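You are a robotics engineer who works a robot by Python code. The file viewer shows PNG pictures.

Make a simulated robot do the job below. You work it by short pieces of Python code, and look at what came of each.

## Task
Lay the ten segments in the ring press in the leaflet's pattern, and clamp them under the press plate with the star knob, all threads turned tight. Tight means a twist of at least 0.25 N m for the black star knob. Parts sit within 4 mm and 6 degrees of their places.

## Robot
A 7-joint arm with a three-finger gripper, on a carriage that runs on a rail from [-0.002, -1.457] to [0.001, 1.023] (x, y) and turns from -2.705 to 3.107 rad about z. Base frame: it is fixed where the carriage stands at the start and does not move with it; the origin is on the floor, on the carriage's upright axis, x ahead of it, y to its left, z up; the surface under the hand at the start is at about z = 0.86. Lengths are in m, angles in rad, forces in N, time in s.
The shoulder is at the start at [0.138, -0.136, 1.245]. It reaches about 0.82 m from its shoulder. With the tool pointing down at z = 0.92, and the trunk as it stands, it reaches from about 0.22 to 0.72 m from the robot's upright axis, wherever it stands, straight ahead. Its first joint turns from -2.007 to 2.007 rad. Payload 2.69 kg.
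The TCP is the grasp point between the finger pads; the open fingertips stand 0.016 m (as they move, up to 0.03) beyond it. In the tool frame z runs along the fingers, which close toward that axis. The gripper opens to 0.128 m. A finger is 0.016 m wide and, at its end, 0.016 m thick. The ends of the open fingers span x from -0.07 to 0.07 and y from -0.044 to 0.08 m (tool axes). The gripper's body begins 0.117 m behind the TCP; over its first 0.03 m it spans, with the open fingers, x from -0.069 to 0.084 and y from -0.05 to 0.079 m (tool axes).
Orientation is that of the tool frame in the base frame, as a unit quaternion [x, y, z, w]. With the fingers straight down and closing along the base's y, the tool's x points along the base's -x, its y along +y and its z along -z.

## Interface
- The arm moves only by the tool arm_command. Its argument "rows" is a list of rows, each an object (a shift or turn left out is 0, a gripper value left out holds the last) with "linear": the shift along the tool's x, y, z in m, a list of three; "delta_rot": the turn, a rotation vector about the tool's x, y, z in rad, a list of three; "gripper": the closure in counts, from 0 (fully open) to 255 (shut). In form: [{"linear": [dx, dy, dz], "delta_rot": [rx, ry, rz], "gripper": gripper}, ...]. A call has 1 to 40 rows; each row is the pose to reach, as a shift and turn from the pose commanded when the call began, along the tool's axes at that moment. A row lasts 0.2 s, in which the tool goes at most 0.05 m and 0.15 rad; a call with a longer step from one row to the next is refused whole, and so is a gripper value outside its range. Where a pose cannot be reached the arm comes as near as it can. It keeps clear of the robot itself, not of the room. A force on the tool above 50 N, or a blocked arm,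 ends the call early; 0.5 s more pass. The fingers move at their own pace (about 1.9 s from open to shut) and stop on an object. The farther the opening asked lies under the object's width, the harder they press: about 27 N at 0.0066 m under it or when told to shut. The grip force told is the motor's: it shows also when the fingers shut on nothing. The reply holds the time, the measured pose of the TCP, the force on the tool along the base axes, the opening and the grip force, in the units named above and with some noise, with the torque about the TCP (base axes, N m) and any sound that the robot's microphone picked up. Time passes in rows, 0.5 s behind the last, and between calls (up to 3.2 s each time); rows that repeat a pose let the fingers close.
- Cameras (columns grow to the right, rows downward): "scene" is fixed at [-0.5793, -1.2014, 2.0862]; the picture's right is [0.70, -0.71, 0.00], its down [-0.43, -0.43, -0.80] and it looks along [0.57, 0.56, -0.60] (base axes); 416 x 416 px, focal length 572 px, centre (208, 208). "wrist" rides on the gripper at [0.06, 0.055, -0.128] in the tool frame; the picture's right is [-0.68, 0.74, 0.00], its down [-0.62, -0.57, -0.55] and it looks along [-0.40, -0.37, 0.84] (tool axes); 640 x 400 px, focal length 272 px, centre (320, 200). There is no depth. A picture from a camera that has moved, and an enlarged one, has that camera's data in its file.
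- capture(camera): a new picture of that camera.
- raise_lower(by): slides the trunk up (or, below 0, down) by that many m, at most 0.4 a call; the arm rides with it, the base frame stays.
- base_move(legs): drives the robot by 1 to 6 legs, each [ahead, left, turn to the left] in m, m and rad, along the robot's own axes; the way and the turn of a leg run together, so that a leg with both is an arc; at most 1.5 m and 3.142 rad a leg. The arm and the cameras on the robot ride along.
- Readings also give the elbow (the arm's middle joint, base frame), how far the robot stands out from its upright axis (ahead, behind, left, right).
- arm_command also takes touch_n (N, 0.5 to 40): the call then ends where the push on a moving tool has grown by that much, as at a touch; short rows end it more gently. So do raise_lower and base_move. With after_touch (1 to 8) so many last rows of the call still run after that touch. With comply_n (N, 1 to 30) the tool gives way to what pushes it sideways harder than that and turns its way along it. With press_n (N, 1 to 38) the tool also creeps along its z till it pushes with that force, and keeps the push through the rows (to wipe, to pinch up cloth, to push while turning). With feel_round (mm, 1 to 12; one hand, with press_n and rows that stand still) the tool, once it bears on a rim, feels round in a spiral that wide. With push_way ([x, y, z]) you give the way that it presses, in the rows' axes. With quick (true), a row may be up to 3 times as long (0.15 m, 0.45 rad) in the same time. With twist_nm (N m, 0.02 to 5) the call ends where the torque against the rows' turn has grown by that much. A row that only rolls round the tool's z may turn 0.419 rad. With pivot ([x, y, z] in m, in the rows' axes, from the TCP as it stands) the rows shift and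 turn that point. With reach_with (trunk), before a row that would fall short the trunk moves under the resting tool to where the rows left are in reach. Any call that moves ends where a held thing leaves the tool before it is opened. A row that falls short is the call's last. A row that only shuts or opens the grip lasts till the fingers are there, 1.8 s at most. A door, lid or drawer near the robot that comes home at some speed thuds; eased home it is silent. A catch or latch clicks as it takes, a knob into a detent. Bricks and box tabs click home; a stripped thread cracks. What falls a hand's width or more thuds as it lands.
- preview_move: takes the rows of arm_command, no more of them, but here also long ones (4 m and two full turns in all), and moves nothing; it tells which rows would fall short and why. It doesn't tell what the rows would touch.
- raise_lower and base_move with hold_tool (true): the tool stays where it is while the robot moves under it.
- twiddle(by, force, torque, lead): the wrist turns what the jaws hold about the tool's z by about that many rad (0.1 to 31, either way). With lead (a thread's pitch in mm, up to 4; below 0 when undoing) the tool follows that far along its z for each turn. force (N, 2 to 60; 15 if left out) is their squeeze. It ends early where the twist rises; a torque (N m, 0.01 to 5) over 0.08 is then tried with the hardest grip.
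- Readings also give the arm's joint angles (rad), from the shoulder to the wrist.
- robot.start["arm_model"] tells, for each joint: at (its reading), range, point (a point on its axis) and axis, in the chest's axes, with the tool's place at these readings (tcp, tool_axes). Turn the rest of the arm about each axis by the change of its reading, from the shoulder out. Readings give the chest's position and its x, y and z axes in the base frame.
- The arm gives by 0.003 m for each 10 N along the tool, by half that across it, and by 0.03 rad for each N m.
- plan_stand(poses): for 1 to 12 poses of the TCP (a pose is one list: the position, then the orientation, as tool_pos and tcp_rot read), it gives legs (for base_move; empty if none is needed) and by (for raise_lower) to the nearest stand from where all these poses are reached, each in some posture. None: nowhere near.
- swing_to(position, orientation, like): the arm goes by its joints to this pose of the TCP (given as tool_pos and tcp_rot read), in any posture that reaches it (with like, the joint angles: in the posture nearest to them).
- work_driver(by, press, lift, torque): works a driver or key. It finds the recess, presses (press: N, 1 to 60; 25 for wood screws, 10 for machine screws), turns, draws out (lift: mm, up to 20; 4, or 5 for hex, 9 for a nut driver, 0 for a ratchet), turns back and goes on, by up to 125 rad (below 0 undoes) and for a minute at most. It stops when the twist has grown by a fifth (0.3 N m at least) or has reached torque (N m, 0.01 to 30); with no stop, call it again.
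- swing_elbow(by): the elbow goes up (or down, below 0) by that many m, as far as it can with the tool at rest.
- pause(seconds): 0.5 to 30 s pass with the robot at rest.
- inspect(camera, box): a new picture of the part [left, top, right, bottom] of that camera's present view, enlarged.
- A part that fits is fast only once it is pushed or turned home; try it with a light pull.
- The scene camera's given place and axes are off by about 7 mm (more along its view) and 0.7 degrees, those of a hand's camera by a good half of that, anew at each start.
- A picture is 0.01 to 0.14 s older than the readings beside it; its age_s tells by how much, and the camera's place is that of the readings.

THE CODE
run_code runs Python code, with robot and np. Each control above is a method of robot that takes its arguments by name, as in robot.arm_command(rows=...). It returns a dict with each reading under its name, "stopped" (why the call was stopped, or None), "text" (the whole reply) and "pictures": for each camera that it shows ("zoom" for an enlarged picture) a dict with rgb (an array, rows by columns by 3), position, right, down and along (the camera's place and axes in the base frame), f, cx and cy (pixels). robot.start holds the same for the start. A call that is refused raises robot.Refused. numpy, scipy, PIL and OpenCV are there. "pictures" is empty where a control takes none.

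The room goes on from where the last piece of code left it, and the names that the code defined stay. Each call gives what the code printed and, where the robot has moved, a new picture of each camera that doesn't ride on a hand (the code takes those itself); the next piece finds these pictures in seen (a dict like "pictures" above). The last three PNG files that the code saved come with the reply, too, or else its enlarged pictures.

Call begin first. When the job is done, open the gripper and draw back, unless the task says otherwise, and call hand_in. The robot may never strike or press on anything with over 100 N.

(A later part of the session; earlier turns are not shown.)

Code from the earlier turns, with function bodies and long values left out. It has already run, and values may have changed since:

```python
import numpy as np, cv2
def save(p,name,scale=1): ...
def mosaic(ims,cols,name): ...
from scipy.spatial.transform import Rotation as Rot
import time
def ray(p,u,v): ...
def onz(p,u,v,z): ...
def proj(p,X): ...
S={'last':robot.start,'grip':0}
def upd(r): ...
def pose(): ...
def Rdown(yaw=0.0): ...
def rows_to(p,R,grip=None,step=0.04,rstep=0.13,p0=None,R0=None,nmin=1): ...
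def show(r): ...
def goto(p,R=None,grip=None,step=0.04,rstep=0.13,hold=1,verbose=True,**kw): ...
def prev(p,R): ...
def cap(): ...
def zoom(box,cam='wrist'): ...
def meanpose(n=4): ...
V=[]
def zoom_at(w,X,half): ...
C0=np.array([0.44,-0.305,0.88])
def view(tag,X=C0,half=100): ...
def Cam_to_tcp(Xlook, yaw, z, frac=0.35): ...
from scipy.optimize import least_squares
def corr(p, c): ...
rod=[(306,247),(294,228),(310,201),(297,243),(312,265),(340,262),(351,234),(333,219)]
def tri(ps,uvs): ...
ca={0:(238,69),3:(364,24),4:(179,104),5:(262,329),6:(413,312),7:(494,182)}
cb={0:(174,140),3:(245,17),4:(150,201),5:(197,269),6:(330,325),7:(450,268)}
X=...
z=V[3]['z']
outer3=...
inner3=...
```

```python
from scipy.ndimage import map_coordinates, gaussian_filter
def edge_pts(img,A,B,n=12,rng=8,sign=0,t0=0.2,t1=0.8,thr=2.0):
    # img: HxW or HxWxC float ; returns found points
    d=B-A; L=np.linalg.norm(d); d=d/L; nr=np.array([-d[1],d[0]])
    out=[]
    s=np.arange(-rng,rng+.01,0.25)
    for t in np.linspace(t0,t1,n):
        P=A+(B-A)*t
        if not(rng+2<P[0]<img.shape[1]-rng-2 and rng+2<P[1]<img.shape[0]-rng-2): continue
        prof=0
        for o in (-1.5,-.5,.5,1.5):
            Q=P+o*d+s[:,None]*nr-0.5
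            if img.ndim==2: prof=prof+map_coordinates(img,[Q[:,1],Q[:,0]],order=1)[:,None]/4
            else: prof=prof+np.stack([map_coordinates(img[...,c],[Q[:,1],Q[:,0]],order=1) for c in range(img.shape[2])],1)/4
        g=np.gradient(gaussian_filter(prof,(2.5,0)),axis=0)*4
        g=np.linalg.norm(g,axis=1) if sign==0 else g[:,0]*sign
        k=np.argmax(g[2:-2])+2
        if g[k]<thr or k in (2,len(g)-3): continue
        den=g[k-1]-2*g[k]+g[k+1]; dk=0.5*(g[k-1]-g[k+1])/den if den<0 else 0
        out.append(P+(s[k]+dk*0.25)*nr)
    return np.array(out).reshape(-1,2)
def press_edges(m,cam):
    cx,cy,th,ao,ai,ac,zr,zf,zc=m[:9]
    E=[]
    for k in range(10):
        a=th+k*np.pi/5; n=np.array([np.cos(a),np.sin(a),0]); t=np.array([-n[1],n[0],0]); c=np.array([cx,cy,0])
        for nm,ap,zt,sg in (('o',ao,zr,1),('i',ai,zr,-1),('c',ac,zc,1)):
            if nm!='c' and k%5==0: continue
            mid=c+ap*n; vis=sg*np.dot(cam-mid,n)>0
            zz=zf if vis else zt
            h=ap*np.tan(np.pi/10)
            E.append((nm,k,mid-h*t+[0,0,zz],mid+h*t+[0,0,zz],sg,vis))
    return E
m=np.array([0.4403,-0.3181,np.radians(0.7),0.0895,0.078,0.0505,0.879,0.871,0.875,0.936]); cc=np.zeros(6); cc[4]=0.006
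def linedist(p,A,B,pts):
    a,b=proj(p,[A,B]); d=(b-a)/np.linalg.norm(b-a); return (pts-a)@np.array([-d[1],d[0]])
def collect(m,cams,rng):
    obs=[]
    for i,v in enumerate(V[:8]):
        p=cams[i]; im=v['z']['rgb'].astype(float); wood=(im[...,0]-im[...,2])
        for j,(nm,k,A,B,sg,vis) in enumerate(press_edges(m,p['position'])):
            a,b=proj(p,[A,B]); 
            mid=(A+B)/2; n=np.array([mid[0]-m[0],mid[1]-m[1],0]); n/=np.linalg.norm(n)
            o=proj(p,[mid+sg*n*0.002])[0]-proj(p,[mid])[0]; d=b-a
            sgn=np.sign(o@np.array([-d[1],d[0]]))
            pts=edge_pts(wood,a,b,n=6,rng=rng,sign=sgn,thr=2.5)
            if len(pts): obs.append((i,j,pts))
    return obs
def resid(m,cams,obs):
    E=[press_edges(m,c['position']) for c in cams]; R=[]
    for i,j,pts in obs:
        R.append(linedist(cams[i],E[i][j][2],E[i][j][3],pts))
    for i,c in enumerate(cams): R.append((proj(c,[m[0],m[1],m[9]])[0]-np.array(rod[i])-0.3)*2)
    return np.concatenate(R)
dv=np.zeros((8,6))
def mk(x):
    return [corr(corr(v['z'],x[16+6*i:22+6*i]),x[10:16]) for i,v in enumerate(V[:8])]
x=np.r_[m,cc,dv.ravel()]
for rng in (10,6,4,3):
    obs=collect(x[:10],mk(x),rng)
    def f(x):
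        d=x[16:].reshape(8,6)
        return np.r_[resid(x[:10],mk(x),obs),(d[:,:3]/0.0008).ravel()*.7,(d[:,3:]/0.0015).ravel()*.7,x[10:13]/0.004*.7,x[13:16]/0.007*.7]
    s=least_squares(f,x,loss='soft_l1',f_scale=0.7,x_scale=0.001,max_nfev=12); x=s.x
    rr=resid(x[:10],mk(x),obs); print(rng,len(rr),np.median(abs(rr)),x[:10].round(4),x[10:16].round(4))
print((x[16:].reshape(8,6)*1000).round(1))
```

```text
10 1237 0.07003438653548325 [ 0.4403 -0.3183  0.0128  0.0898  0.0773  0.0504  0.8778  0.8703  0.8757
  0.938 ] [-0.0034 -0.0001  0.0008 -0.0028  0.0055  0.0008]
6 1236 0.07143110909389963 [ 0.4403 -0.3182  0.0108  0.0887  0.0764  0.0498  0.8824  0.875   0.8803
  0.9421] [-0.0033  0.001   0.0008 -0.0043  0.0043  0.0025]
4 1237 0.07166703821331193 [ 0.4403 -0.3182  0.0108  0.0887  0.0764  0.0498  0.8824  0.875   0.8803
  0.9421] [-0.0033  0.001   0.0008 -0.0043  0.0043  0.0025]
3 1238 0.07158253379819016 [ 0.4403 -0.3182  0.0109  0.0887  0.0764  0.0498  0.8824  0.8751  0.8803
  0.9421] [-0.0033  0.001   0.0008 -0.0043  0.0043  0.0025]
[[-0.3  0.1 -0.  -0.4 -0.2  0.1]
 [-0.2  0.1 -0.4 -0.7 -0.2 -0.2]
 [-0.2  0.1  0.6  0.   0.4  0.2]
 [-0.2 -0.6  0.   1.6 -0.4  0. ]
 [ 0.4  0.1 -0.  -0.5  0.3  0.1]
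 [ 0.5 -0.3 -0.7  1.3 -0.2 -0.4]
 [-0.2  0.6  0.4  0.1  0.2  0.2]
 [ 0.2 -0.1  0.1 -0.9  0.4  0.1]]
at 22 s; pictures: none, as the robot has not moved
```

```python
goto([0.43,-0.30,1.08],Rdown(-1.5),rstep=0.14,hold=0)
C0=np.array([0.4403,-0.3182,0.88])
for p,yaw,half in [([0.42,-0.20,1.10],-0.8,80),([0.42,-0.33,1.00],-0.8,125),([0.33,-0.31,1.12],0.74,80),([0.45,-0.31,1.17],0.74,80),([0.40,-0.42,1.08],2.1,90)]:
    goto(p,Rdown(yaw),rstep=0.14,hold=3); view('t',C0,half)
mosaic([v['z']['rgb'] for v in V[8:]]+[V[-1]['w']['rgb']],2,'a.png')
cc=x[10:16].copy(); m=x[:10].copy()
for v in V[8:]: print(proj(corr(v['z'],cc),[m[0],m[1],m[9]]))
```

```text
pos [ 0.4284 -0.3014  1.0802] q [ 0.679  0.734 -0.001  0.003] F [0.5, 0.6, -0.3] T [0.01, 0.0, 0.05] w 0.128 ff 0.1 stop None
pos [ 0.4199 -0.1978  1.1009] q [0.392 0.92  0.    0.001] F [0.2, 0.1, 0.2] T [0.01, -0.01, 0.03] w 0.128 ff 0.0 stop None
pos [ 0.4202 -0.3346  0.9965] q [ 0.392  0.92   0.001 -0.002] F [0.4, 0.0, -0.3] T [0.01, -0.01, 0.04] w 0.128 ff 0.0 stop None
pos [ 0.3318 -0.3068  1.124 ] q [-0.364  0.932  0.002  0.   ] F [0.6, -0.2, 0.0] T [-0.05, 0.03, -0.03] w 0.128 ff 0.1 stop None
pos [ 0.4516 -0.3111  1.1717] q [-0.364  0.931 -0.001  0.002] F [0.1, -0.4, 0.3] T [0.01, 0.0, -0.02] w 0.128 ff 0.0 stop None
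pos [ 0.3988 -0.4146  1.0793] q [ 0.855 -0.518 -0.001  0.003] F [0.7, 0.1, 0.0] T [-0.03, 0.0, 0.02] w 0.128 ff 0.0 stop None
[[327.58897631 255.72105318]]
[[335.15315889 208.34846358]]
[[321.19109552 247.06658499]]
[[322.3108557 214.8758548]]
[[319.79699418 253.07255731]]
at 37 s; pictures: scene, a.png
```

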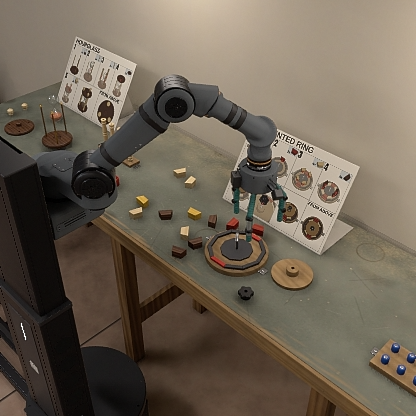

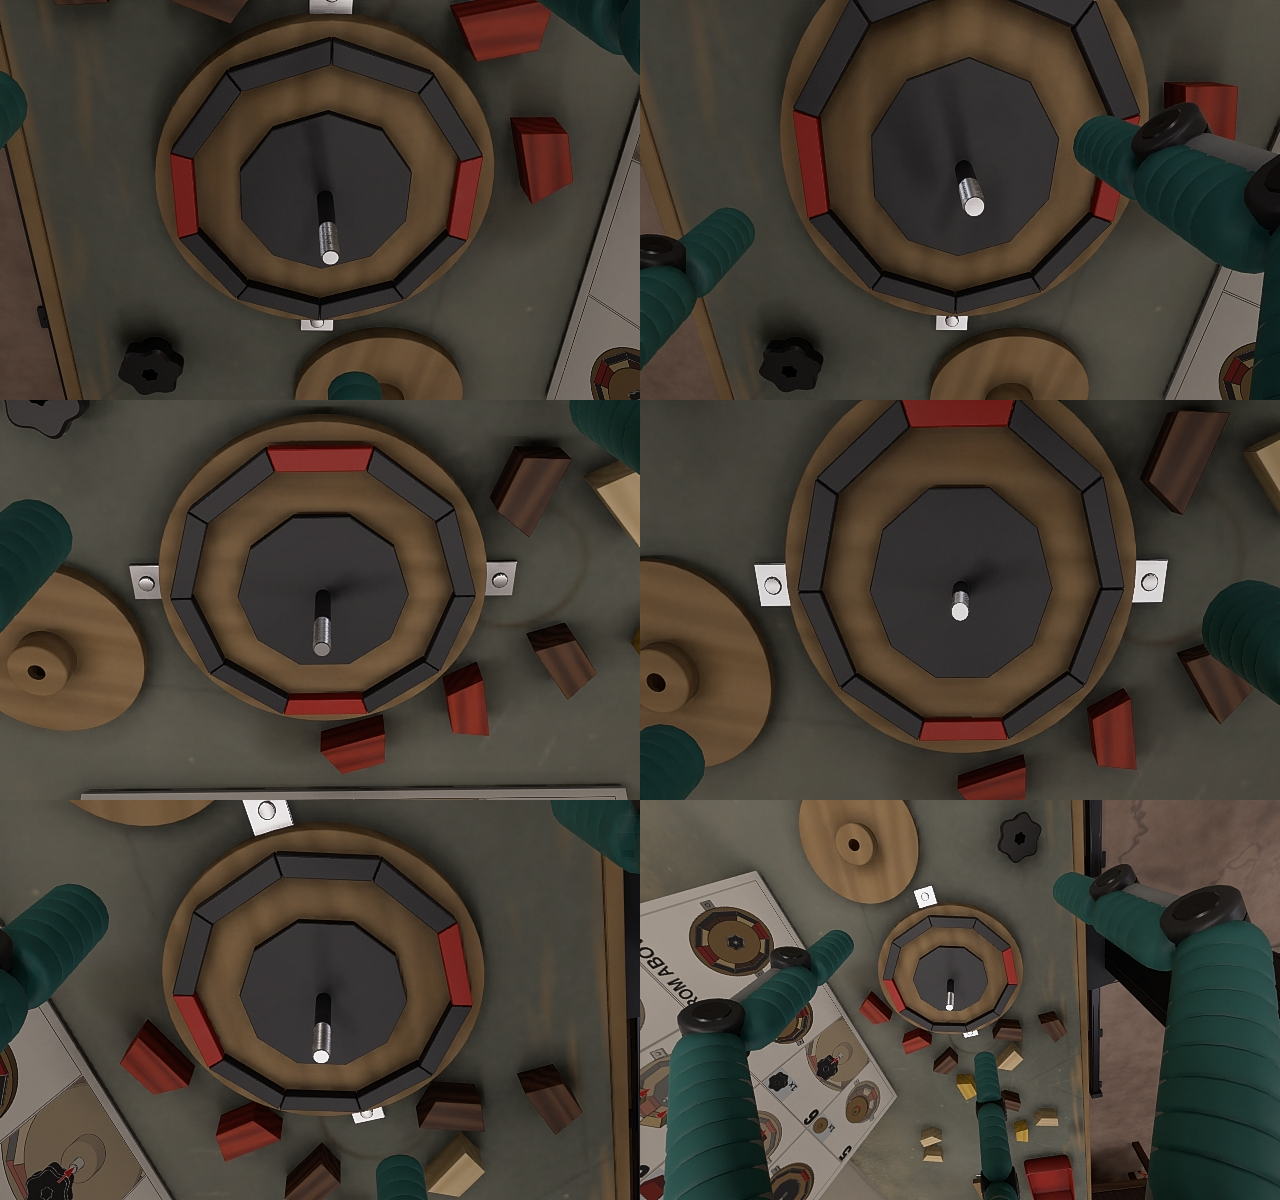

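```python
rod=rod[:8]+[(330,257),(334,206),(321,249),(320,211),(321,255)]
N=len(V)
def collect(m,cams,rng):
    obs=[]
    for i,v in enumerate(V[:N]):
        p=cams[i]; im=v['z']['rgb'].astype(float); wood=(im[...,0]-im[...,2])
        for j,(nm,k,A,B,sg,vis) in enumerate(press_edges(m,p['position'])):
            a,b=proj(p,[A,B]); 
            mid=(A+B)/2; n=np.array([mid[0]-m[0],mid[1]-m[1],0]); n/=np.linalg.norm(n)
            o=proj(p,[mid+sg*n*0.002])[0]-proj(p,[mid])[0]; d=b-a
            sgn=np.sign(o@np.array([-d[1],d[0]]))
            pts=edge_pts(wood,a,b,n=4,rng=rng,sign=sgn,thr=2.5)
            if len(pts): obs.append((i,j,pts))
    return obs
def mk(x):
    return [corr(corr(v['z'],x[16+6*i:22+6*i]),x[10:16]) for i,v in enumerate(V[:N])]
x=np.r_[x[:64],np.zeros(30)]
t0=time.time()
for rng in (8,4):
    obs=collect(x[:10],mk(x),rng)
    def f(x):
        d=x[16:].reshape(N,6)
        return np.r_[resid(x[:10],mk(x),obs),(d[:,:3]/0.0008).ravel()*.5,(d[:,3:]/0.0015).ravel()*.5,x[10:13]/0.004*.5,x[13:16]/0.007*.5]
    s=least_squares(f,x,loss='soft_l1',f_scale=1.0,x_scale=0.001,max_nfev=10); x=s.x
    rr=resid(x[:10],mk(x),obs); print(rng,len(rr),np.median(abs(rr)),x[:10].round(4),x[10:16].round(4),time.time()-t0)
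print((x[16:].reshape(N,6)*1000).round(1))
cams=mk(x)
for v,c in zip(V,cams):
    p,R=v['pose']; print(p,(R.inv().apply(c['position']-p)*1000).round(1),(R.inv().apply(v['z']['position']-p)*1000).round(1),(R.inv().apply(v['w']['position']-p)*1000).round(1))
```

```text
8 1345 0.07500461919378765 [ 0.4401 -0.318   0.0054  0.0881  0.0759  0.0494  0.8843  0.8769  0.8822
  0.944 ] [-0.0027  0.0017  0.0014 -0.0037  0.0013  0.0069] 14.736664533615112
4 1348 0.07466659123211897 [ 0.4401 -0.318   0.0052  0.0881  0.0759  0.0494  0.8844  0.8769  0.8823
  0.944 ] [-0.0027  0.0017  0.0014 -0.0038  0.0013  0.0069] 23.461621284484863
[[-0.4 -0.   0.1 -0.2 -0.   0.3]
 [-0.4 -0.3 -0.5 -1.4 -0.1  0. ]
 [-0.4  0.1  0.6  0.4  0.7  0.4]
 [-0.2 -0.4 -0.1  2.2 -0.3  0.1]
 [ 0.3  0.3 -0.2 -0.2  0.4  0.4]
 [ 0.5 -0.1 -0.8  1.8 -0.5 -0.6]
 [-0.2  1.   0.4  0.8  0.4  0.4]
 [ 0.2 -0.1  0.1 -1.5  0.6  0.2]
 [-0.5 -0.5  0.  -0.9 -1.3 -0.1]
 [ 0.2  0.4 -0.3 -1.2  0.3 -0.4]
 [ 0.4 -0.6  1.1  0.  -0.5 -0.4]
 [ 0.6  0.8  0.3 -0.8  0.8  0.5]
 [-0.1 -0.4 -0.5  1.1 -0.6 -0.6]]
[ 0.4204 -0.2788  1.0989] [  60.8   49.6 -128.7] [  60.4   53.4 -129. ] [  60.4   53.4 -129. ]
[ 0.4284 -0.3005  1.0611] [  60.5   50.9 -128. ] [  59.7   54.3 -127.9] [  59.7   54.3 -127.9]
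[ 0.4303 -0.2996  1.0593] [  60.5   50.6 -130.8] [  60.3   54.7 -131.5] [  60.3   54.7 -131.5]
[ 0.4084 -0.3057  1.0523] [  60.9   48.8 -128.6] [  60.3   52.2 -129. ] [  60.3   52.2 -129. ]
[ 0.427  -0.2758  1.0476] [  58.6   49.  -129.3] [  58.7   52.4 -129.2] [  58.7   52.4 -129.2]
[ 0.4602 -0.279   1.0517] [  57.5   51.5 -127.6] [  57.3   54.2 -127.1] [  57.3   54.2 -127.1]
[ 0.4715 -0.3121  1.0499] [  58.7   51.9 -128.9] [  59.1   56.2 -128.8] [  59.1   56.2 -128.8]
[ 0.451  -0.3352  1.0486] [  60.3   51.9 -128.6] [  60.2   55.1 -129. ] [  60.2   55.1 -129. ]
[ 0.4199 -0.1978  1.1009] [  59.    50.4 -128.6] [  58.1   53.9 -129.1] [  58.1   53.9 -129.1]
[ 0.4202 -0.3346  0.9965] [  57.8   51.9 -128.6] [  57.9   55.4 -128.3] [  57.9   55.4 -128.3]
[ 0.3318 -0.3068  1.124 ] [  61.4   50.8 -128.3] [  61.5   54.1 -129.7] [  61.5   54.1 -129.7]
[ 0.4516 -0.3111  1.1717] [  59.8   50.3 -129.6] [  60.6   54.  -129.6] [  60.6   54.  -129.6]
[ 0.3988 -0.4146  1.0793] [  61.4   51.4 -129.2] [  60.7   54.5 -129.2] [  60.7   54.5 -129.2]
at 37 s; pictures: none, as the robot has not moved
```

```python
cc=x[10:16].copy(); m=x[:10].copy()
CAMOFF=np.array([0.0596,0.0542,-0.1290])
# filtered pose
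S['p'],S['R']=np.array(S['last']['tool_pos']),Rot.from_quat(S['last']['tcp_rot'])
S['n']=1
def pose(): return S['p'].copy(),S['R']
def fuse(r,g=None):
    S['last']=r
    S['n']=min(S['n']+1,5); g=g or 1/S['n']
    pm=np.array(r['tool_pos']); Rm=Rot.from_quat(r['tcp_rot'])
    S['p']=S['p']+g*(pm-S['p']); S['R']=S['R']*Rot.from_rotvec(g*(S['R'].inv()*Rm).as_rotvec())
def reset(r):
    S['last']=r; S['p']=np.array(r['tool_pos']); S['R']=Rot.from_quat(r['tcp_rot']); S['n']=1
def run(rows,verbose=True,nofuse=False,**kw):
    pc,Rc=pose()
    r=robot.arm_command(rows=rows,**kw)
    l=rows[-1]; pe=pc+Rc.apply(l.get('linear',[0,0,0])); Re=Rc*Rot.from_rotvec(l.get('delta_rot',[0,0,0]))
    err=np.array(r['tool_pos'])-pe
    if r['stopped'] or np.linalg.norm(err)>0.007 or 'press_n' in kw or 'comply_n' in kw:
        reset(r); print('RESET',r['stopped'],(err*1000).round(1))
    else:
        S['p'],S['R']=pe,Re
        if nofuse or np.linalg.norm(pe-pc)<1e-4: S['last']=r
        else: fuse(r)
    if verbose: show(r); print('   est',S['p'].round(4),'err',(err*1000).round(1))
    return r
def goto(p,R=None,grip=None,step=0.04,rstep=0.14,hold=1,verbose=True,**kw):
    if R is None: R=pose()[1]
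    rows=rows_to(p,R,grip,step,rstep)
    if len(rows)+hold>40:
        pc,Rc=pose(); dv=(Rc.inv()*R).as_rotvec()
        r=goto((pc+np.array(p))/2,Rc*Rot.from_rotvec(dv/2),grip,step,rstep,0,False,**kw)
        if r['stopped']: show(r); return r
        return goto(p,R,grip,step,rstep,hold,verbose,**kw)
    rows+= [dict(rows[-1]) for _ in range(hold)]
    return run(rows,verbose,**kw)
def yaw_of(R=None):
    R=R or pose()[1]; y=R.apply([0,1,0]); return np.arctan2(-y[0],y[1])
def capc(): return corr(cap(),cc)
def zoomc(X,half,w=None):
    w=w or capc(); return corr(zoom_at(w,X,half),cc)
W=[]
for p,yaw in [([0.42,-0.16,1.06],0.74),([0.40,0.02,1.06],0.74),([0.53,0.10,1.06],0.74)]:
    goto(p,Rdown(yaw),hold=3); w=capc(); W.append(w); save(w,'v%d.png'%len(W),2)
```

```text
pos [ 0.4198 -0.162   1.0613] q [-0.363  0.932 -0.002  0.   ] F [0.8, 1.2, 0.4] T [-0.01, 0.01, -0.03] w 0.128 ff 0.1 stop None
   est [ 0.4199 -0.161   1.0606] err [-0.2 -2.   1.3]
pos [0.3986 0.0227 1.0617] q [-0.363  0.932  0.     0.001] F [-0.9, -0.1, 0.8] T [-0.04, -0.02, 0.05] w 0.128 ff 0.1 stop None
   est [0.3995 0.0209 1.0606] err [-1.4  2.7  1.7]
pos [0.5318 0.1011 1.0632] q [-0.363  0.932  0.001  0.   ] F [-0.3, 0.6, 0.3] T [0.02, 0.0, 0.0] w 0.128 ff 0.1 stop None
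   est [0.5305 0.1003 1.0608] err [1.8 1.1 3.2]
at 43 s; pictures: scene, v1.png, v2.png, v3.png
```

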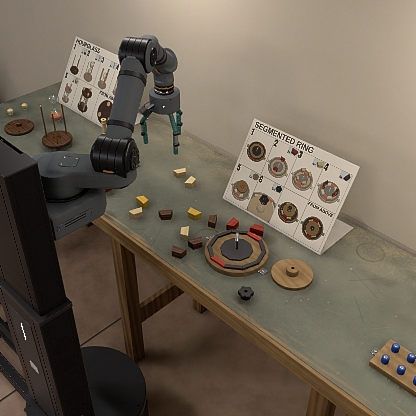

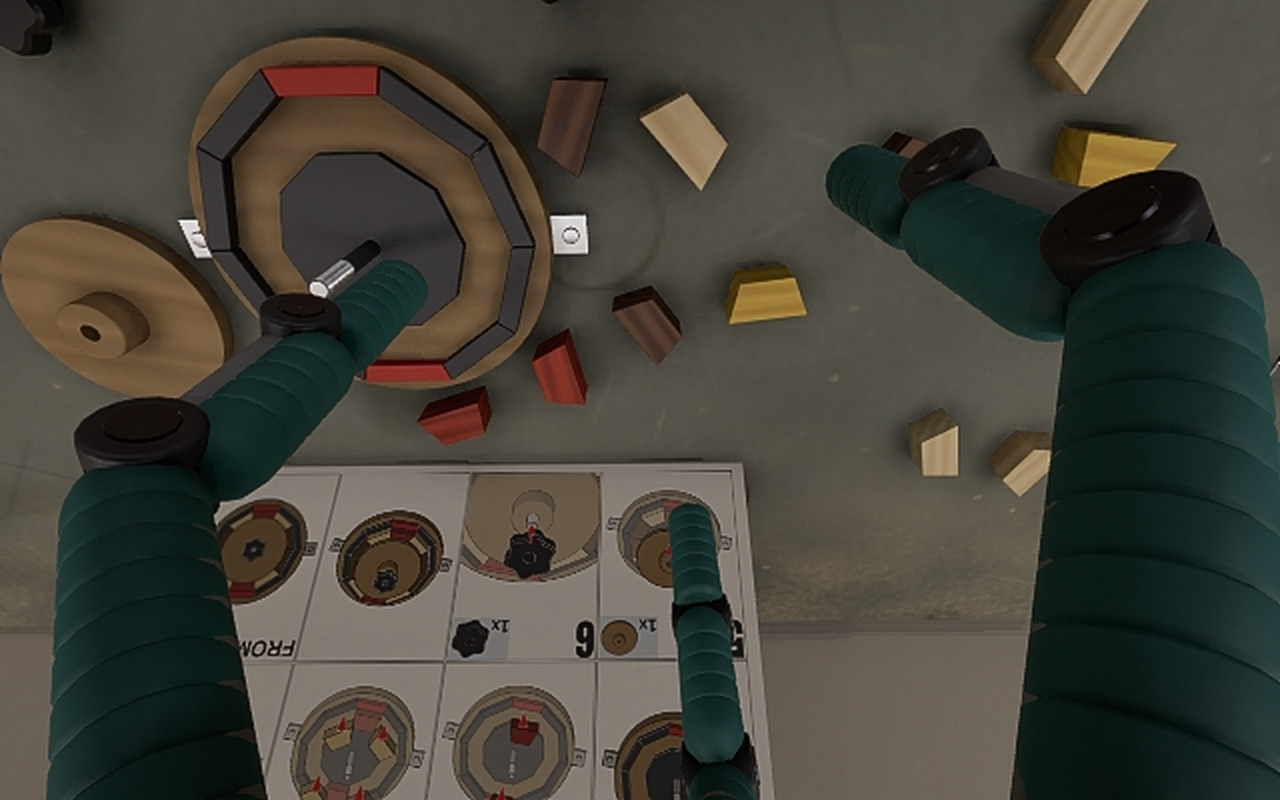

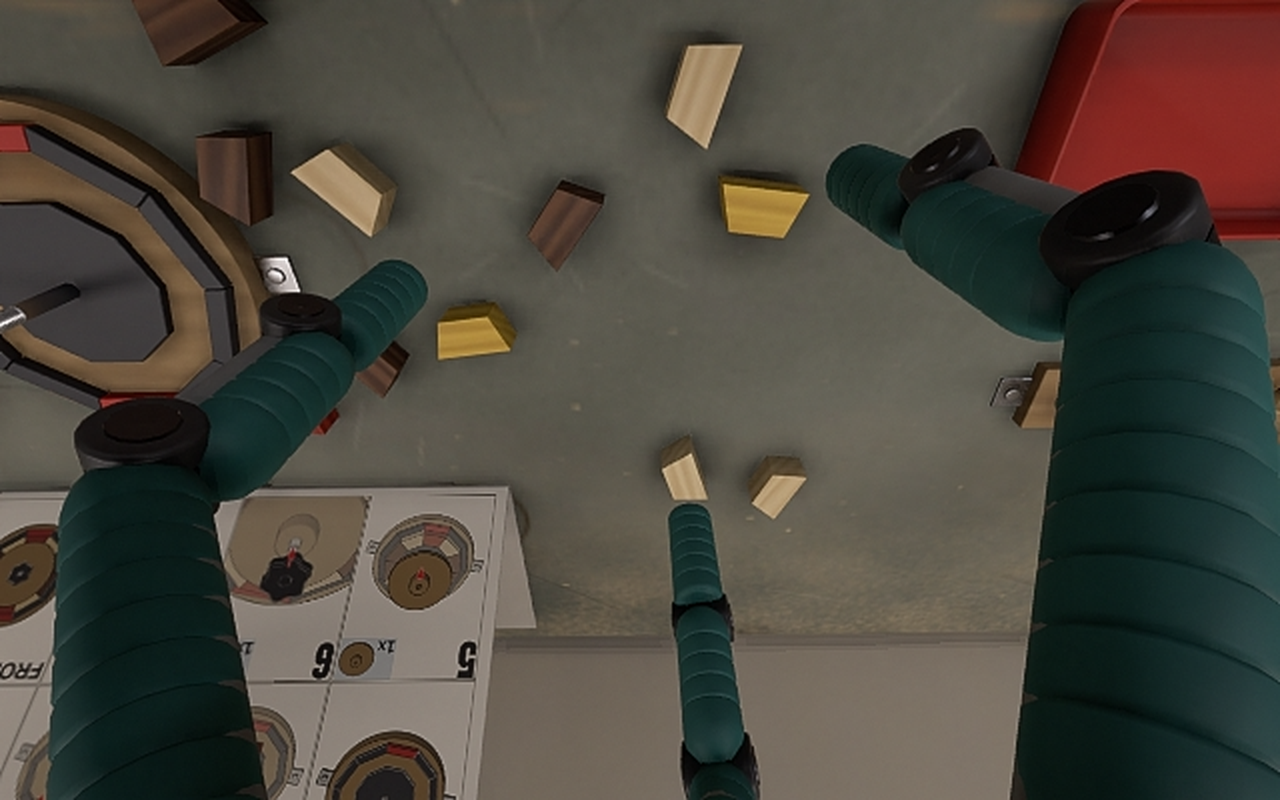

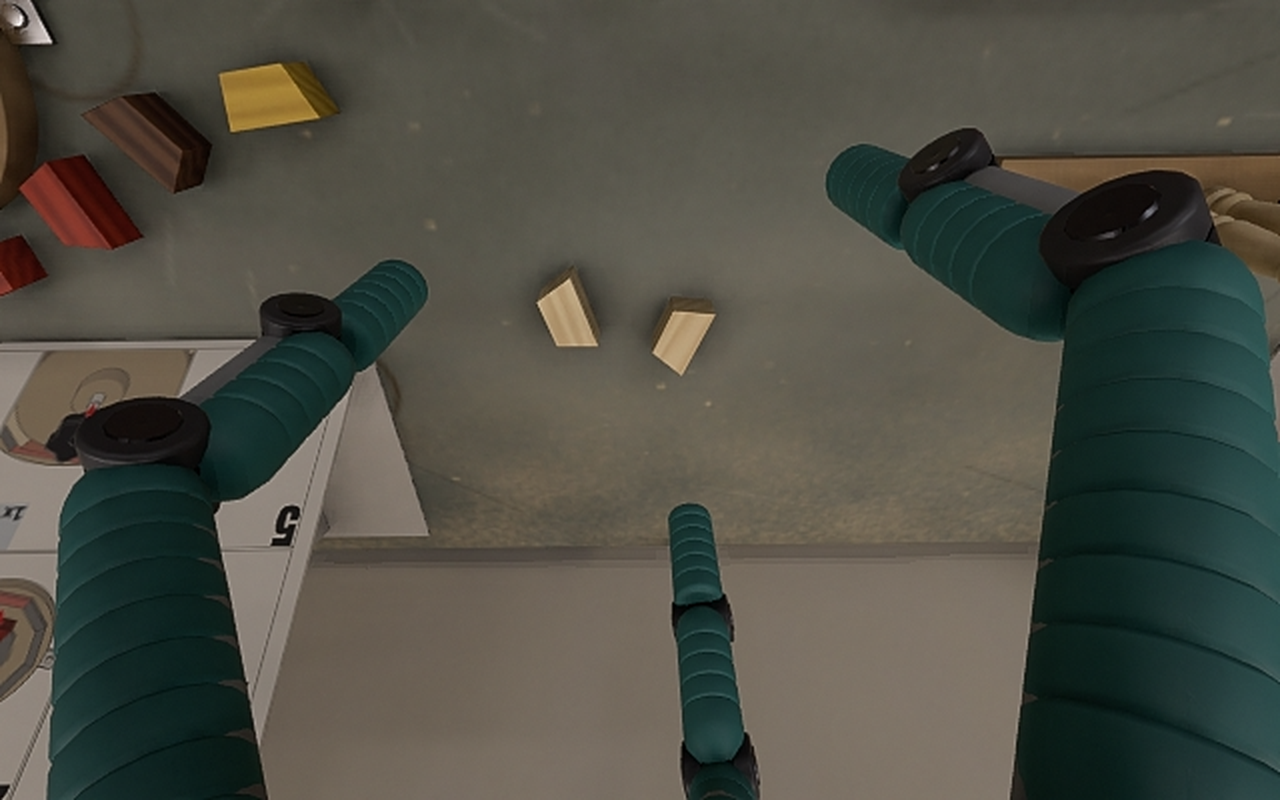

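```python
def tri2(a,b):
    return tri([W[a[0]],W[b[0]]],[(a[1]/2,a[2]/2),(b[1]/2,b[2]/2)])
P=[tri2((0,640,118),(1,291,173)),tri2((0,686,93),(1,329,149)),tri2((0,727,145),(1,382,196)),tri2((0,702,190),(1,372,237))]
P=np.array(P); print(P.round(4),[np.linalg.norm(P[i]-P[(i+1)%4]).round(4) for i in range(4)])
zt=P[:,2].mean()
G={}
ims=[];ims2=[]
def grip(g,n=3,verbose=False):
    r=run([{'gripper':g}]*n,verbose=verbose); S['grip']=g; return r
for g in (0,100,150,180,210,255):
    r=grip(g); w=capc(); G[g]=(r['grip_width'],w,pose()); print(g,r['grip_width'],r['finger_force'],r['t'])
    ims.append(w['rgb'])
    u,v=proj(robot.start['pictures']['scene'],pose()[0]+[0,0,0.03])[0]
    zz=zoom([u-35,v-35,u+35,v+35],'scene'); ims2.append(zz['rgb'])
mosaic(ims,2,'a.png'); mosaic(ims2,3,'b.png')
```

```text
[[ 0.3763 -0.1654  0.8828]
 [ 0.3653 -0.1426  0.8807]
 [ 0.3887 -0.1206  0.8822]
 [ 0.4109 -0.1322  0.8821]] [np.float64(0.0254), np.float64(0.0322), np.float64(0.025), np.float64(0.0479)]
0 0.128 0.2 43.5
100 0.078 0.1 44.9
150 0.0534 0.0 46.1
180 0.0371 0.2 47.3
210 0.0217 0.1 48.5
255 0.0023 26.8 49.7
at 50 s; pictures: scene, a.png, b.png
```

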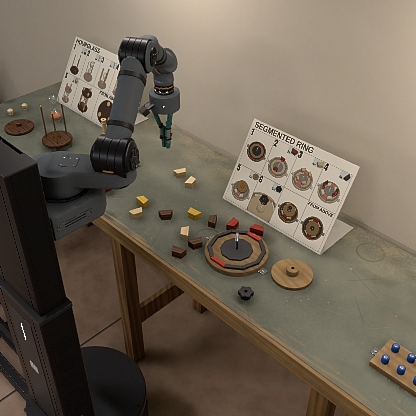

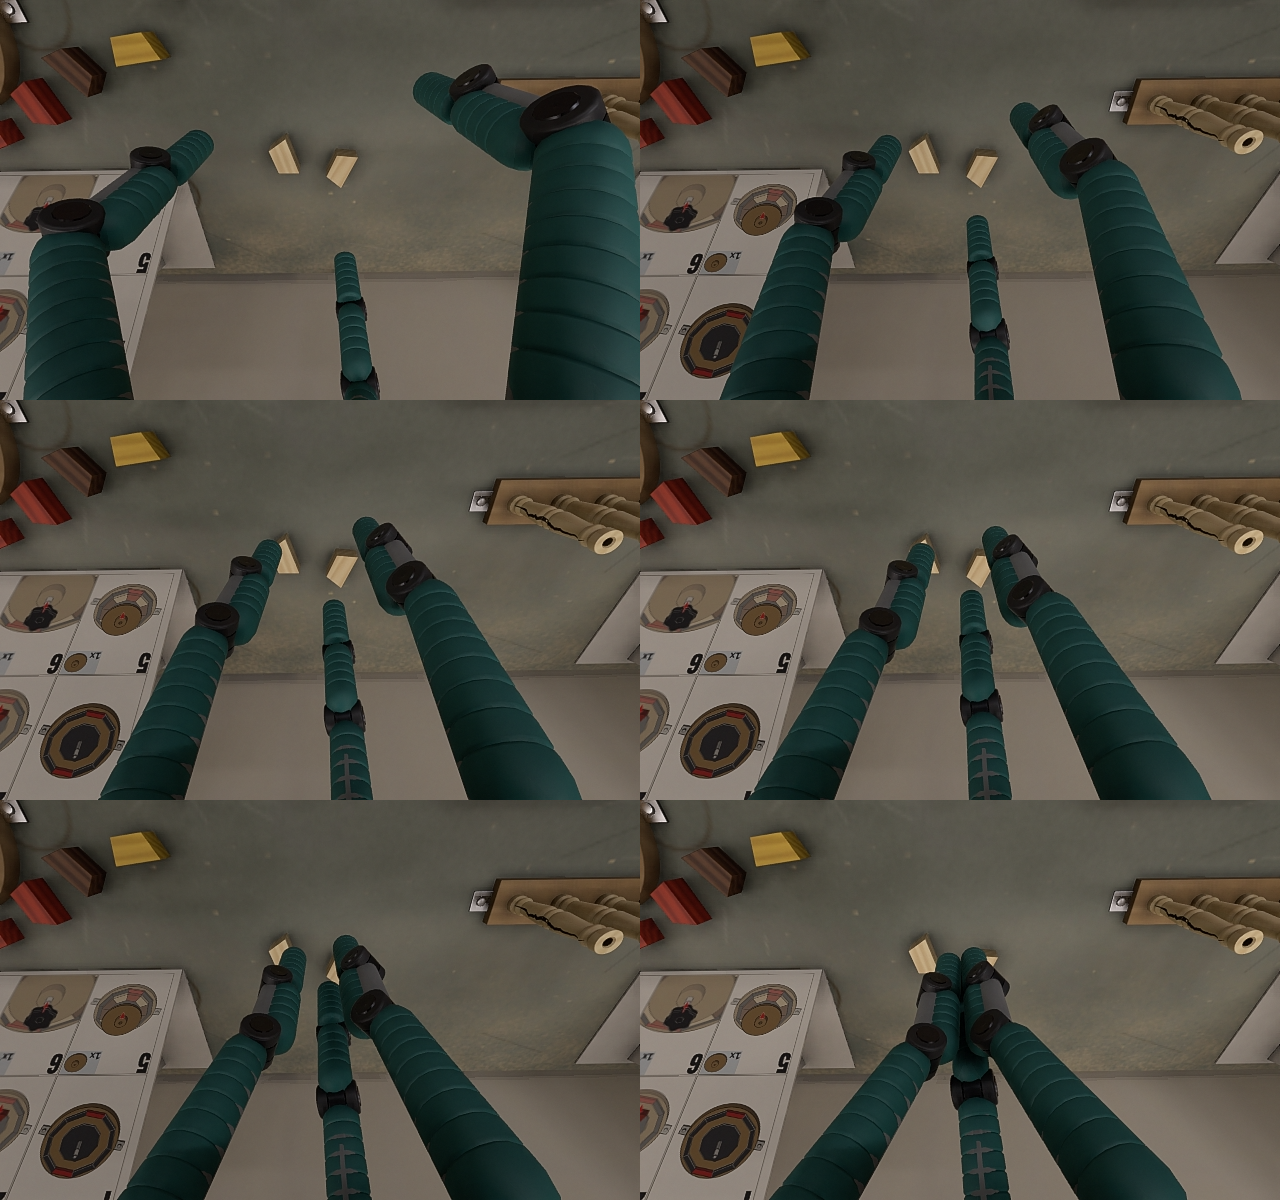

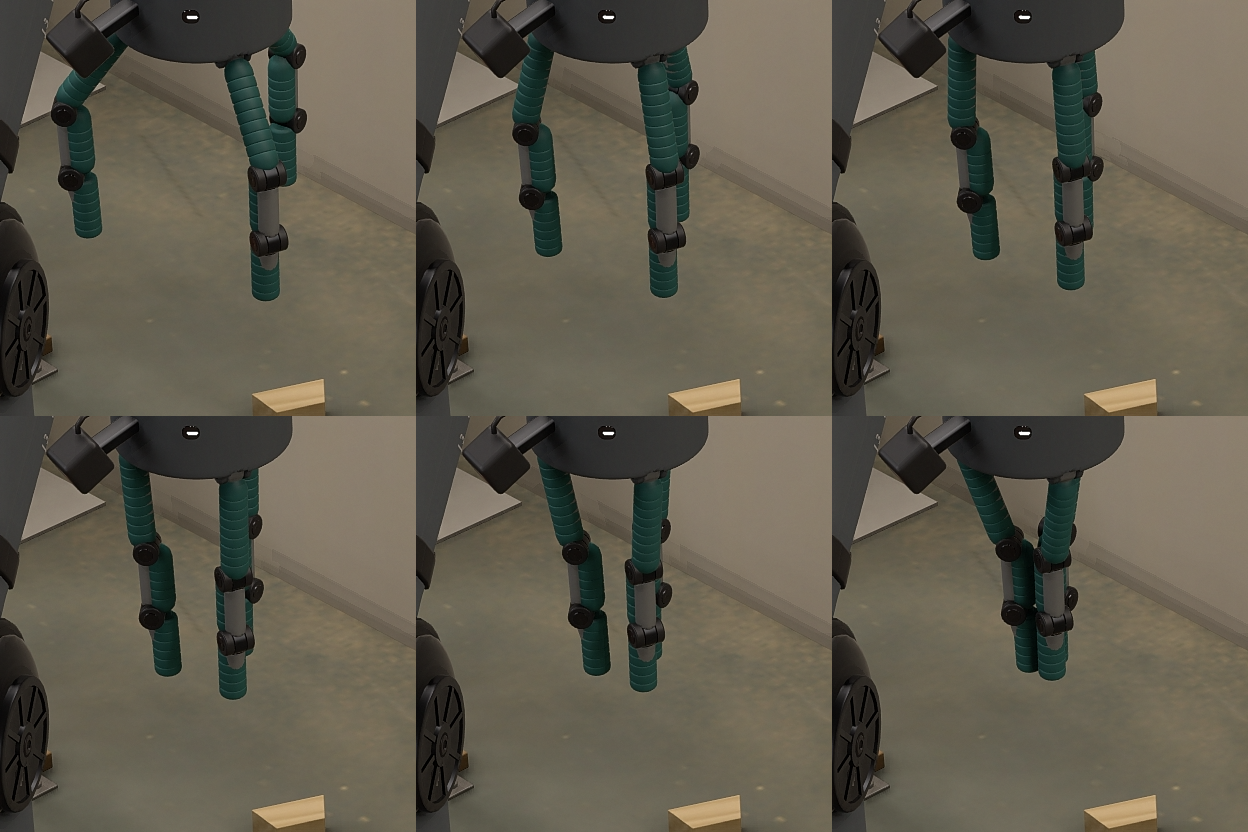

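```python
grip(180)
goto([0.53,0.06,0.915],Rdown(0.74),hold=2)
w=capc(); print(w['position'],pose()[0]+pose()[1].apply([0.0598,0.0507,-0.1288]))
p0,R0=pose()
rows=rows_to([0.53,0.06,0.880],R0,step=0.001)
r=robot.arm_command(rows=rows,touch_n=2.0); print(r['text']); reset(r)
w=capc(); print(w['position']-R0.apply([0.0598,0.0507,-0.1288]))
save(w,'a.png',2)
```

```text
pos [0.5327 0.0568 0.9142] q [-0.363  0.932  0.001  0.001] F [0.1, -0.1, 0.3] T [-0.02, -0.06, 0.01] w 0.0373 ff 0.1 stop None
   est [0.5305 0.0594 0.9148] err [ 2.7 -3.2 -0.8]
[0.45388905 0.05232301 1.04451652] [0.45216544 0.05636713 1.04362059]
t: 58.6
tool_pos: [0.5318, 0.0586, 0.8899]
tcp_rot: [-0.363, 0.932, 0.001, 0.001]
wrist_force: [0.4, 0.7, 0.2]
torque: [0.04, 0.0, -0.01]
grip_width: 0.0373
finger_force: 0.0
joint angles: [0.984, -1.443, 1.143, 1.45, -0.164, 0.635, -0.445]
elbow: [0.3956, -0.0066, 1.3503]
joints allow a turn about the tool's z of: [3.491, -2.443]
trunk travel left (down, up): [-0.88, 0.11]
robot x, y, heading: [0.0016, 0.0009, -0.004]
stands out: [0.601, 0.219, 1.234, 1.667]
chest position: [0.001, -0.0003, 1.2624]
chest axes: [[1.0, 0.0, 0.0001], [0.0, 1.0, 0.0001], [-0.0001, -0.0001, 1.0]]
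stopped in row 27: the force on the tool changed by as much as was asked; the commanded pose now lies on the row's line, as far along as the tool got
[0.53146582 0.05821813 0.88892952]
at 59 s; pictures: scene, a.png
```

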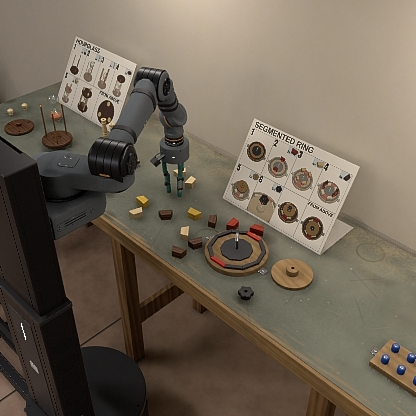

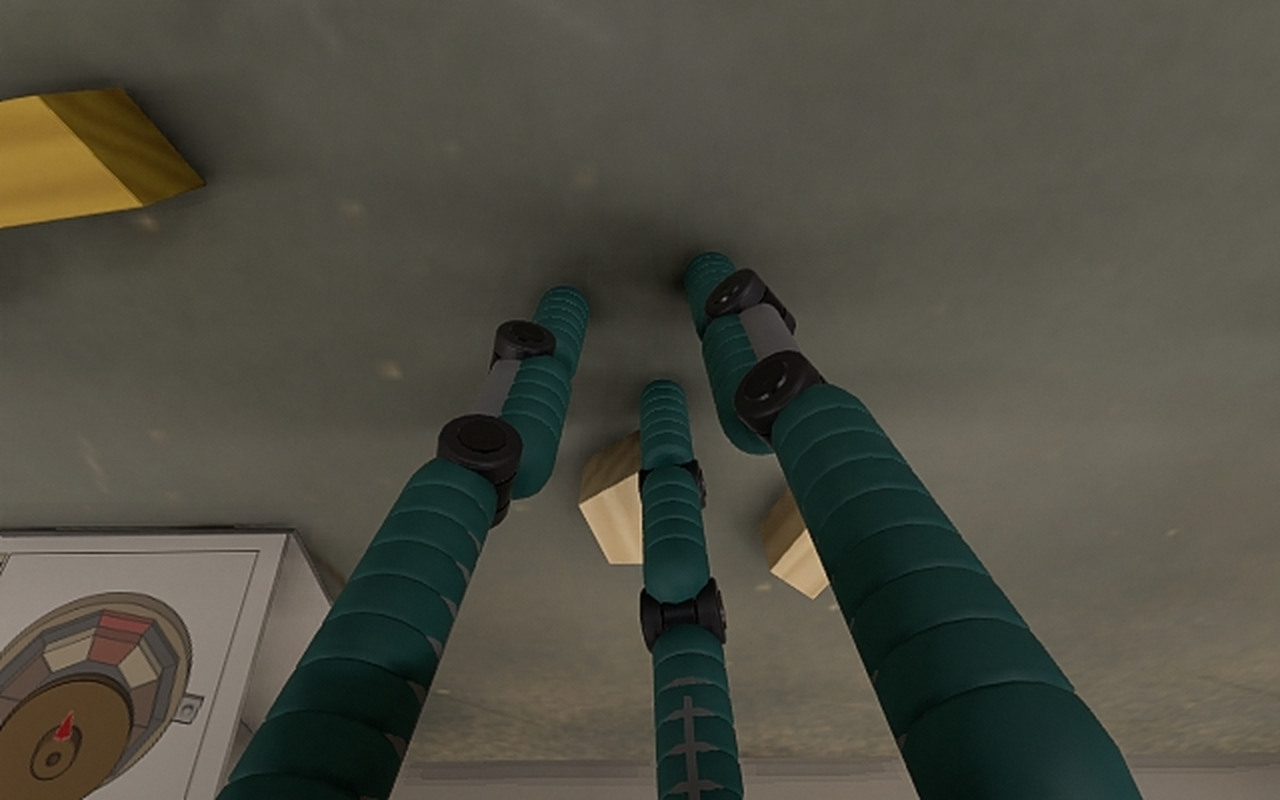

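```python
S['p']=np.array([0.5315,0.0585,0.889]);S['R']=Rdown(0.74);S['n']=3
goto([0.53,0.06,1.02],hold=0)
goto([0.44,-0.30,1.03],Rdown(0.74),hold=2)
def nongreen(rgb):
    im=rgb.astype(float)
    g=(im[...,1]-im[...,0])>8
    return ~cv2.dilate(g.astype(np.uint8),np.ones((9,9),np.uint8)).astype(bool)
def locate(p,rngs=(10,4),skip=(),sig=(0.002,0.002)):
    im=p['rgb'].astype(float); wood=(im[...,0]-im[...,2]); ok=nongreen(p['rgb'])
    d=np.zeros(6)
    for rng in rngs:
        q=corr(p,d); obs=[]
        for (nm,k,A,B,sg,vis) in press_edges(m,q['position']):
            if (nm,k) in skip: continue
            a,b=proj(q,[A,B]); mid=(A+B)/2; n=np.array([mid[0]-m[0],mid[1]-m[1],0]); n/=np.linalg.norm(n)
            o=proj(q,[mid+sg*n*0.002])[0]-proj(q,[mid])[0]; dd=b-a
            pts=edge_pts(wood,a,b,n=8,rng=rng,sign=np.sign(o@np.array([-dd[1],dd[0]])),thr=2.5)
            pts=np.array([t for t in pts if ok[int(t[1]),int(t[0])]]).reshape(-1,2)
            if len(pts): obs.append((A,B,pts))
        def f(d):
            q=corr(p,d); return np.r_[np.concatenate([linedist(q,A,B,pts) for A,B,pts in obs]),d[:3]/sig[0]*.5,d[3:]/sig[1]*.5]
        s=least_squares(f,d,loss='cauchy',f_scale=0.5,x_scale=0.001); d=s.x
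    rr=f(d)[:-6]
    return corr(p,d),(len(rr),round(float(np.median(abs(rr))),2),round(float(np.mean(abs(rr)<0.5)),2))
CAMOFF=np.array([0.0598,0.0507,-0.1288])
AM=robot.start['arm_model']
def fk(r):
    q=np.array(r['joint angles'])-np.array(AM['at']); Rr=Rot.identity(); t=np.zeros(3)
    for j in range(7):
        Rj=Rot.from_rotvec(np.array(AM['axis'][j])/np.linalg.norm(AM['axis'][j])*q[j]); pj=np.array(AM['point'][j])
        t=t+Rr.apply(pj-Rj.apply(pj)); Rr=Rr*Rj
    P=Rr.apply(AM['tcp'])+t; A=np.array(r['chest axes']).T
    return np.array(r['chest position'])+A@P
cmd=pose()[0]; R0=Rdown(0.74)
for dvec in [(0,0,0),(0,0,-.03),(0,0,-.02),(0.002,0,0),(0,0.002,0),(0.03,0,0),(0,-0.04,0),(0,0,0.04),(0,0,0),(-0.032,0.038,0.01)]:
    dvec=np.array(dvec); cmd=cmd+dvec
    r=robot.arm_command(rows=[{'linear':R0.inv().apply(dvec).tolist()}]*3)
    w=capc(); q,info=locate(w)
    f=lambda a:((a-cmd)*1000).round(1)
    print(dvec,'read',f(np.array(r['tool_pos'])),'cam',f(w['position']-R0.apply(CAMOFF)),'vis',f(q['position']-R0.apply(CAMOFF)),'fk',f(fk(r)),info)
S['p']=cmd
```

```text
pos [0.5299 0.0622 1.0207] q [-0.363  0.932  0.001  0.002] F [0.4, -0.3, 0.5] T [0.04, 0.01, 0.05] w 0.0373 ff 0.1 stop None
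   est [0.53   0.0606 1.0202] err [-0.1  2.2  0.7]
pos [ 0.4396 -0.3012  1.0301] q [-0.363  0.932  0.001  0.001] F [-0.5, 0.4, 0.7] T [0.0, 0.0, 0.01] w 0.0373 ff 0.1 stop None
   est [ 0.4399 -0.3002  1.03  ] err [-0.4 -1.2  0.1]
[0 0 0] read [-0.1 -0.5  0.1] cam [-1.3 -2.  -1.5] vis [-0.5 -0.9  0. ] fk [ 1.1 -1.2  0.5] (163, 0.08, 0.98)
[ 0.    0.   -0.03] read [ 1.2 -0.1 -1.1] cam [-0.3 -0.8 -1.7] vis [ 0.9 -0.7 -0.9] fk [ 0.3 -0.1 -1.1] (157, 0.07, 1.0)
[ 0.    0.   -0.02] read [0.9 2.5 0.7] cam [1.5 2.1 0.4] vis [ 0.2  2.4 -0.3] fk [ 0.2  2.3 -0.2] (155, 0.06, 0.99)
[0.002 0.    0.   ] read [0.6 1.  1.1] cam [0.3 1.1 0.5] vis [0.9 2.2 0.7] fk [-0.2  1.4  0.4] (157, 0.06, 1.0)
[0.    0.002 0.   ] read [-1.8  0.2  0.8] cam [-1.7  0.1  0.7] vis [-0.3  1.   0.7] fk [-0.5  0.1  0.5] (155, 0.07, 0.99)
[0.03 0.   0.  ] read [-0.9  0.6  1.1] cam [-1.   0.   3.1] vis [-0.7  0.8  1.7] fk [-1.4 -0.7  1.4] (153, 0.06, 0.98)
[ 0.   -0.04  0.  ] read [-2.8  0.2  2.4] cam [-1.9  0.3  1.4] vis [-1.7  0.8  1.4] fk [-3.1  2.1  1.2] (152, 0.06, 0.99)
[0.   0.   0.04] read [-2.5 -3.1 -0.8] cam [-2.9 -3.1  0.6] vis [-1.6 -1.5  0.2] fk [-2.9 -1.8  0.8] (161, 0.06, 1.0)
[0 0 0] read [-2.  -3.2 -1.1] cam [-2.4 -3.3  0.2] vis [-1.1 -1.7 -0.2] fk [-2.9 -1.7 -0.3] (161, 0.07, 1.0)
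Traceback (most recent call last):
  File "code15", line 38, in <module>
    r=robot.arm_command(rows=[{'linear':R0.inv().apply(dvec).tolist()}]*3)
Refused: row 1 steps farther than a row can; nothing moved
at 70 s; pictures: scene
```

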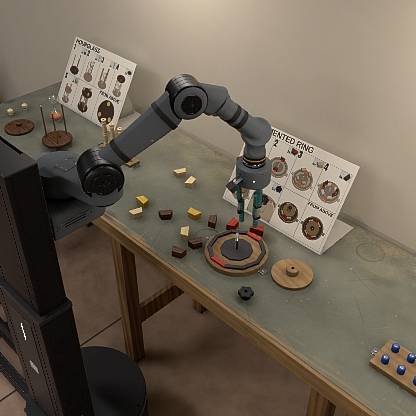

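```python
S['p']=cmd-dvec
SEG={}
def seg_init(name,w,long,short,sc=2,zt=0.882):
    L=np.array([onz(w,u/sc,v/sc,zt) for u,v in long]); Sh=np.array([onz(w,u/sc,v/sc,zt) for u,v in short])
    c=(L.mean(0)+Sh.mean(0))/2; t=(L[1]-L[0]); t2=Sh[1]-Sh[0]; t=t+t2*np.sign(t@t2); n=np.array([-t[1],t[0]]); n*=np.sign(n@(L.mean(0)-c)[:2])
    SEG[name]=np.array([c[0],c[1],np.arctan2(n[1],n[0])]); print(name,SEG[name].round(4),np.linalg.norm(L[1]-L[0]).round(4),np.linalg.norm(Sh[1]-Sh[0]).round(4))
seg_init('d1',W[0],[(607,79),(579,177)],[(553,80),(538,148)])
seg_init('l1',W[0],[(640,118),(702,190)],[(686,93),(727,145)])
seg_init('d3',W[0],[(612,311),(660,364)],[(651,298),(681,340)])
seg_init('r1',W[0],[(569,342),(584,404)],[(532,362),(546,401)])
seg_init('r2',W[0],[(417,421),(488,400)],[(487,433),(445,445)])
seg_init('y1',W[0],[(730,324),(806,316)],[(739,284),(794,278)])
seg_init('l2',W[1],[(743,44),(709,149)],[(686,45),(667,118)])
seg_init('d4',W[1],[(604,204),(557,270)],[(559,189),(528,236)])
seg_init('y2',W[1],[(722,185),(809,193)],[(728,232),(783,237)])
seg_init('l4',W[2],[(571,277),(597,346)],[(537,303),(557,346)])
seg_init('l3',W[2],[(716,313),(682,375)],[(672,310),(652,350)])
seg_init('d2',corr(V[2]['z'],cc),[(539,276),(584,341)],[(580,268),(609,311)],sc=1)
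DIM=np.array([0.048,0.0325,0.024,0.021]); ZT=0.861
def seg_pts(s,dim,z0):
    Lo,Li,Wd,H=dim; n=np.array([np.cos(s[2]),np.sin(s[2])]); t=np.array([-n[1],n[0]]); c=s[:2]
    P=np.array([c+n*Wd/2-t*Lo/2,c+n*Wd/2+t*Lo/2,c-n*Wd/2+t*Li/2,c-n*Wd/2-t*Li/2])
    return np.c_[P,np.full(4,z0+H)],np.c_[P,np.full(4,z0)]
def prism_edges(T,B,cam):
    up=T[0]-B[0]; vis=[]
    for i in range(4):
        nn=np.cross(T[(i+1)%4]-T[i],up); vis.append(np.dot(cam-T[i],nn)/np.linalg.norm(nn)/np.linalg.norm(cam-T[i]))
    E=[]
    for i in range(4):
        j=(i+1)%4
        if vis[i]<-0.0 or vis[i]>0.12: E.append(('T',i,'T',j))
        if vis[i]>0.12: E.append(('B',i,'B',j))
        if (vis[i]>0.12 and vis[i-1]<0) or (vis[i-1]>0.12 and vis[i]<0): E.append(('T',i,'B',i))
    return E
def seg_obs(p,T,B,rng,only=None):
    im=np.sqrt(p['rgb'].astype(float)+4)*20; ok=nongreen(p['rgb']); D={'T':T,'B':B}; obs=[]
    for e in prism_edges(T,B,p['position']):
        if only and not only(e): continue
        a,b=proj(p,[D[e[0]][e[1]],D[e[2]][e[3]]])
        if np.linalg.norm(a-b)<8: continue
        pts=edge_pts(im,a,b,n=10 if e[0]==e[2] else 4,rng=rng,t0=.12,t1=.88,thr=3)
        pts=np.array([t for t in pts if ok[int(t[1]),int(t[0])]]).reshape(-1,2)
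        if len(pts): obs.append((e,pts))
    return obs
def seg_res(p,T,B,obs):
    D={'T':T,'B':B}
    return np.concatenate([linedist(p,D[e[0]][e[1]],D[e[2]][e[3]],pts) for e,pts in obs]+[np.zeros(0)])
def draw(p,items,sc=2):
    im=cv2.resize(p['rgb'],None,fx=sc,fy=sc,interpolation=cv2.INTER_CUBIC).copy()
    for P,col in items:
        q=(proj(p,P)*sc-0.5)*16; cv2.polylines(im,[np.round(q).astype(np.int32)],True,col,1,cv2.LINE_AA,4)
    return im
VS=[]
for p,yaw in [([0.37,-0.13,1.0],0.74),([0.39,-0.19,1.0],2.0),([0.41,-0.09,1.0],-0.8),([0.44,-0.13,1.0],-2.3)]:
    goto(p,Rdown(yaw),grip=0,hold=3,verbose=False); w=capc(); VS.append(zoomc(np.r_[SEG['l1'][:2],0.872],40,w))
xx=np.r_[SEG['l1'],DIM,ZT,np.zeros(24)]
for rng in (12,6,3):
    cams=[corr(v,xx[8+6*i:14+6*i]) for i,v in enumerate(VS)]
    T,B=seg_pts(xx[:3],xx[3:7],xx[7]); obs=[seg_obs(c,T,B,rng) for c in cams]
    def f(xx):
        T,B=seg_pts(xx[:3],xx[3:7],xx[7]); d=xx[8:].reshape(4,6)
        return np.concatenate([seg_res(corr(v,d[i]),T,B,obs[i]) for i,v in enumerate(VS)]+[(d[:,:3]/0.0008).ravel()*.5,(d[:,3:]/0.002).ravel()*.5])
    xx=least_squares(f,xx,loss='soft_l1',f_scale=1,x_scale=0.001).x; print(xx[:8].round(4),np.median(abs(f(xx))))
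T,B=seg_pts(xx[:3],xx[3:7],xx[7]); print((xx[8:].reshape(4,6)*1000).round(1))
mosaic([draw(corr(v,xx[8+6*i:14+6*i]),[(T,(0,255,0)),(B,(0,128,255))],1) for i,v in enumerate(VS)],2,'a.png')
```

```text
d1 [ 0.3774 -0.2014  1.2227] 0.0478 0.0321
l1 [ 0.3847 -0.1403 -0.8123] 0.0481 0.0323
d3 [ 0.4929 -0.1591 -0.9314] 0.0478 0.0342
r1 [ 0.5281 -0.2204  1.7304] 0.0477 0.0309
r2 [ 0.5659 -0.2927 -2.8234] 0.0547 0.0334
y1 [ 0.4746 -0.0892  0.1091] 0.0465 0.0323
l2 [0.3404 0.05   1.2973] 0.0476 0.032
d4 [ 0.4059 -0.0244  0.9077] 0.0474 0.0321
y2 [0.3993 0.0864 3.0477] 0.0479 0.0317
l4 [0.5969 0.0507 1.861 ] 0.0479 0.031
l3 [0.6106 0.122  1.1587] 0.0483 0.0302
d2 [ 0.3103 -0.1961  0.4014] 0.0586 0.0377
[ 0.3852 -0.1402 -0.8143  0.0483  0.032   0.025   0.0237  0.8557] 0.13583443502397183
[ 0.3851 -0.1402 -0.8146  0.0483  0.032   0.025   0.0236  0.856 ] 0.11053858220130436
[ 0.3851 -0.1402 -0.8147  0.0483  0.032   0.025   0.0236  0.8561] 0.10455353498958384
[[-0.1  0.4 -0.7  1.9  0.1 -1.4]
 [ 0.2 -0.5  0.9  1.3 -0.3  0.4]
 [ 0.2  0.1 -0.2  2.4 -0.6  0.6]
 [ 0.  -0.1  0.1  2.3 -0.2 -0.6]]
at 83 s; pictures: scene, a.png
```

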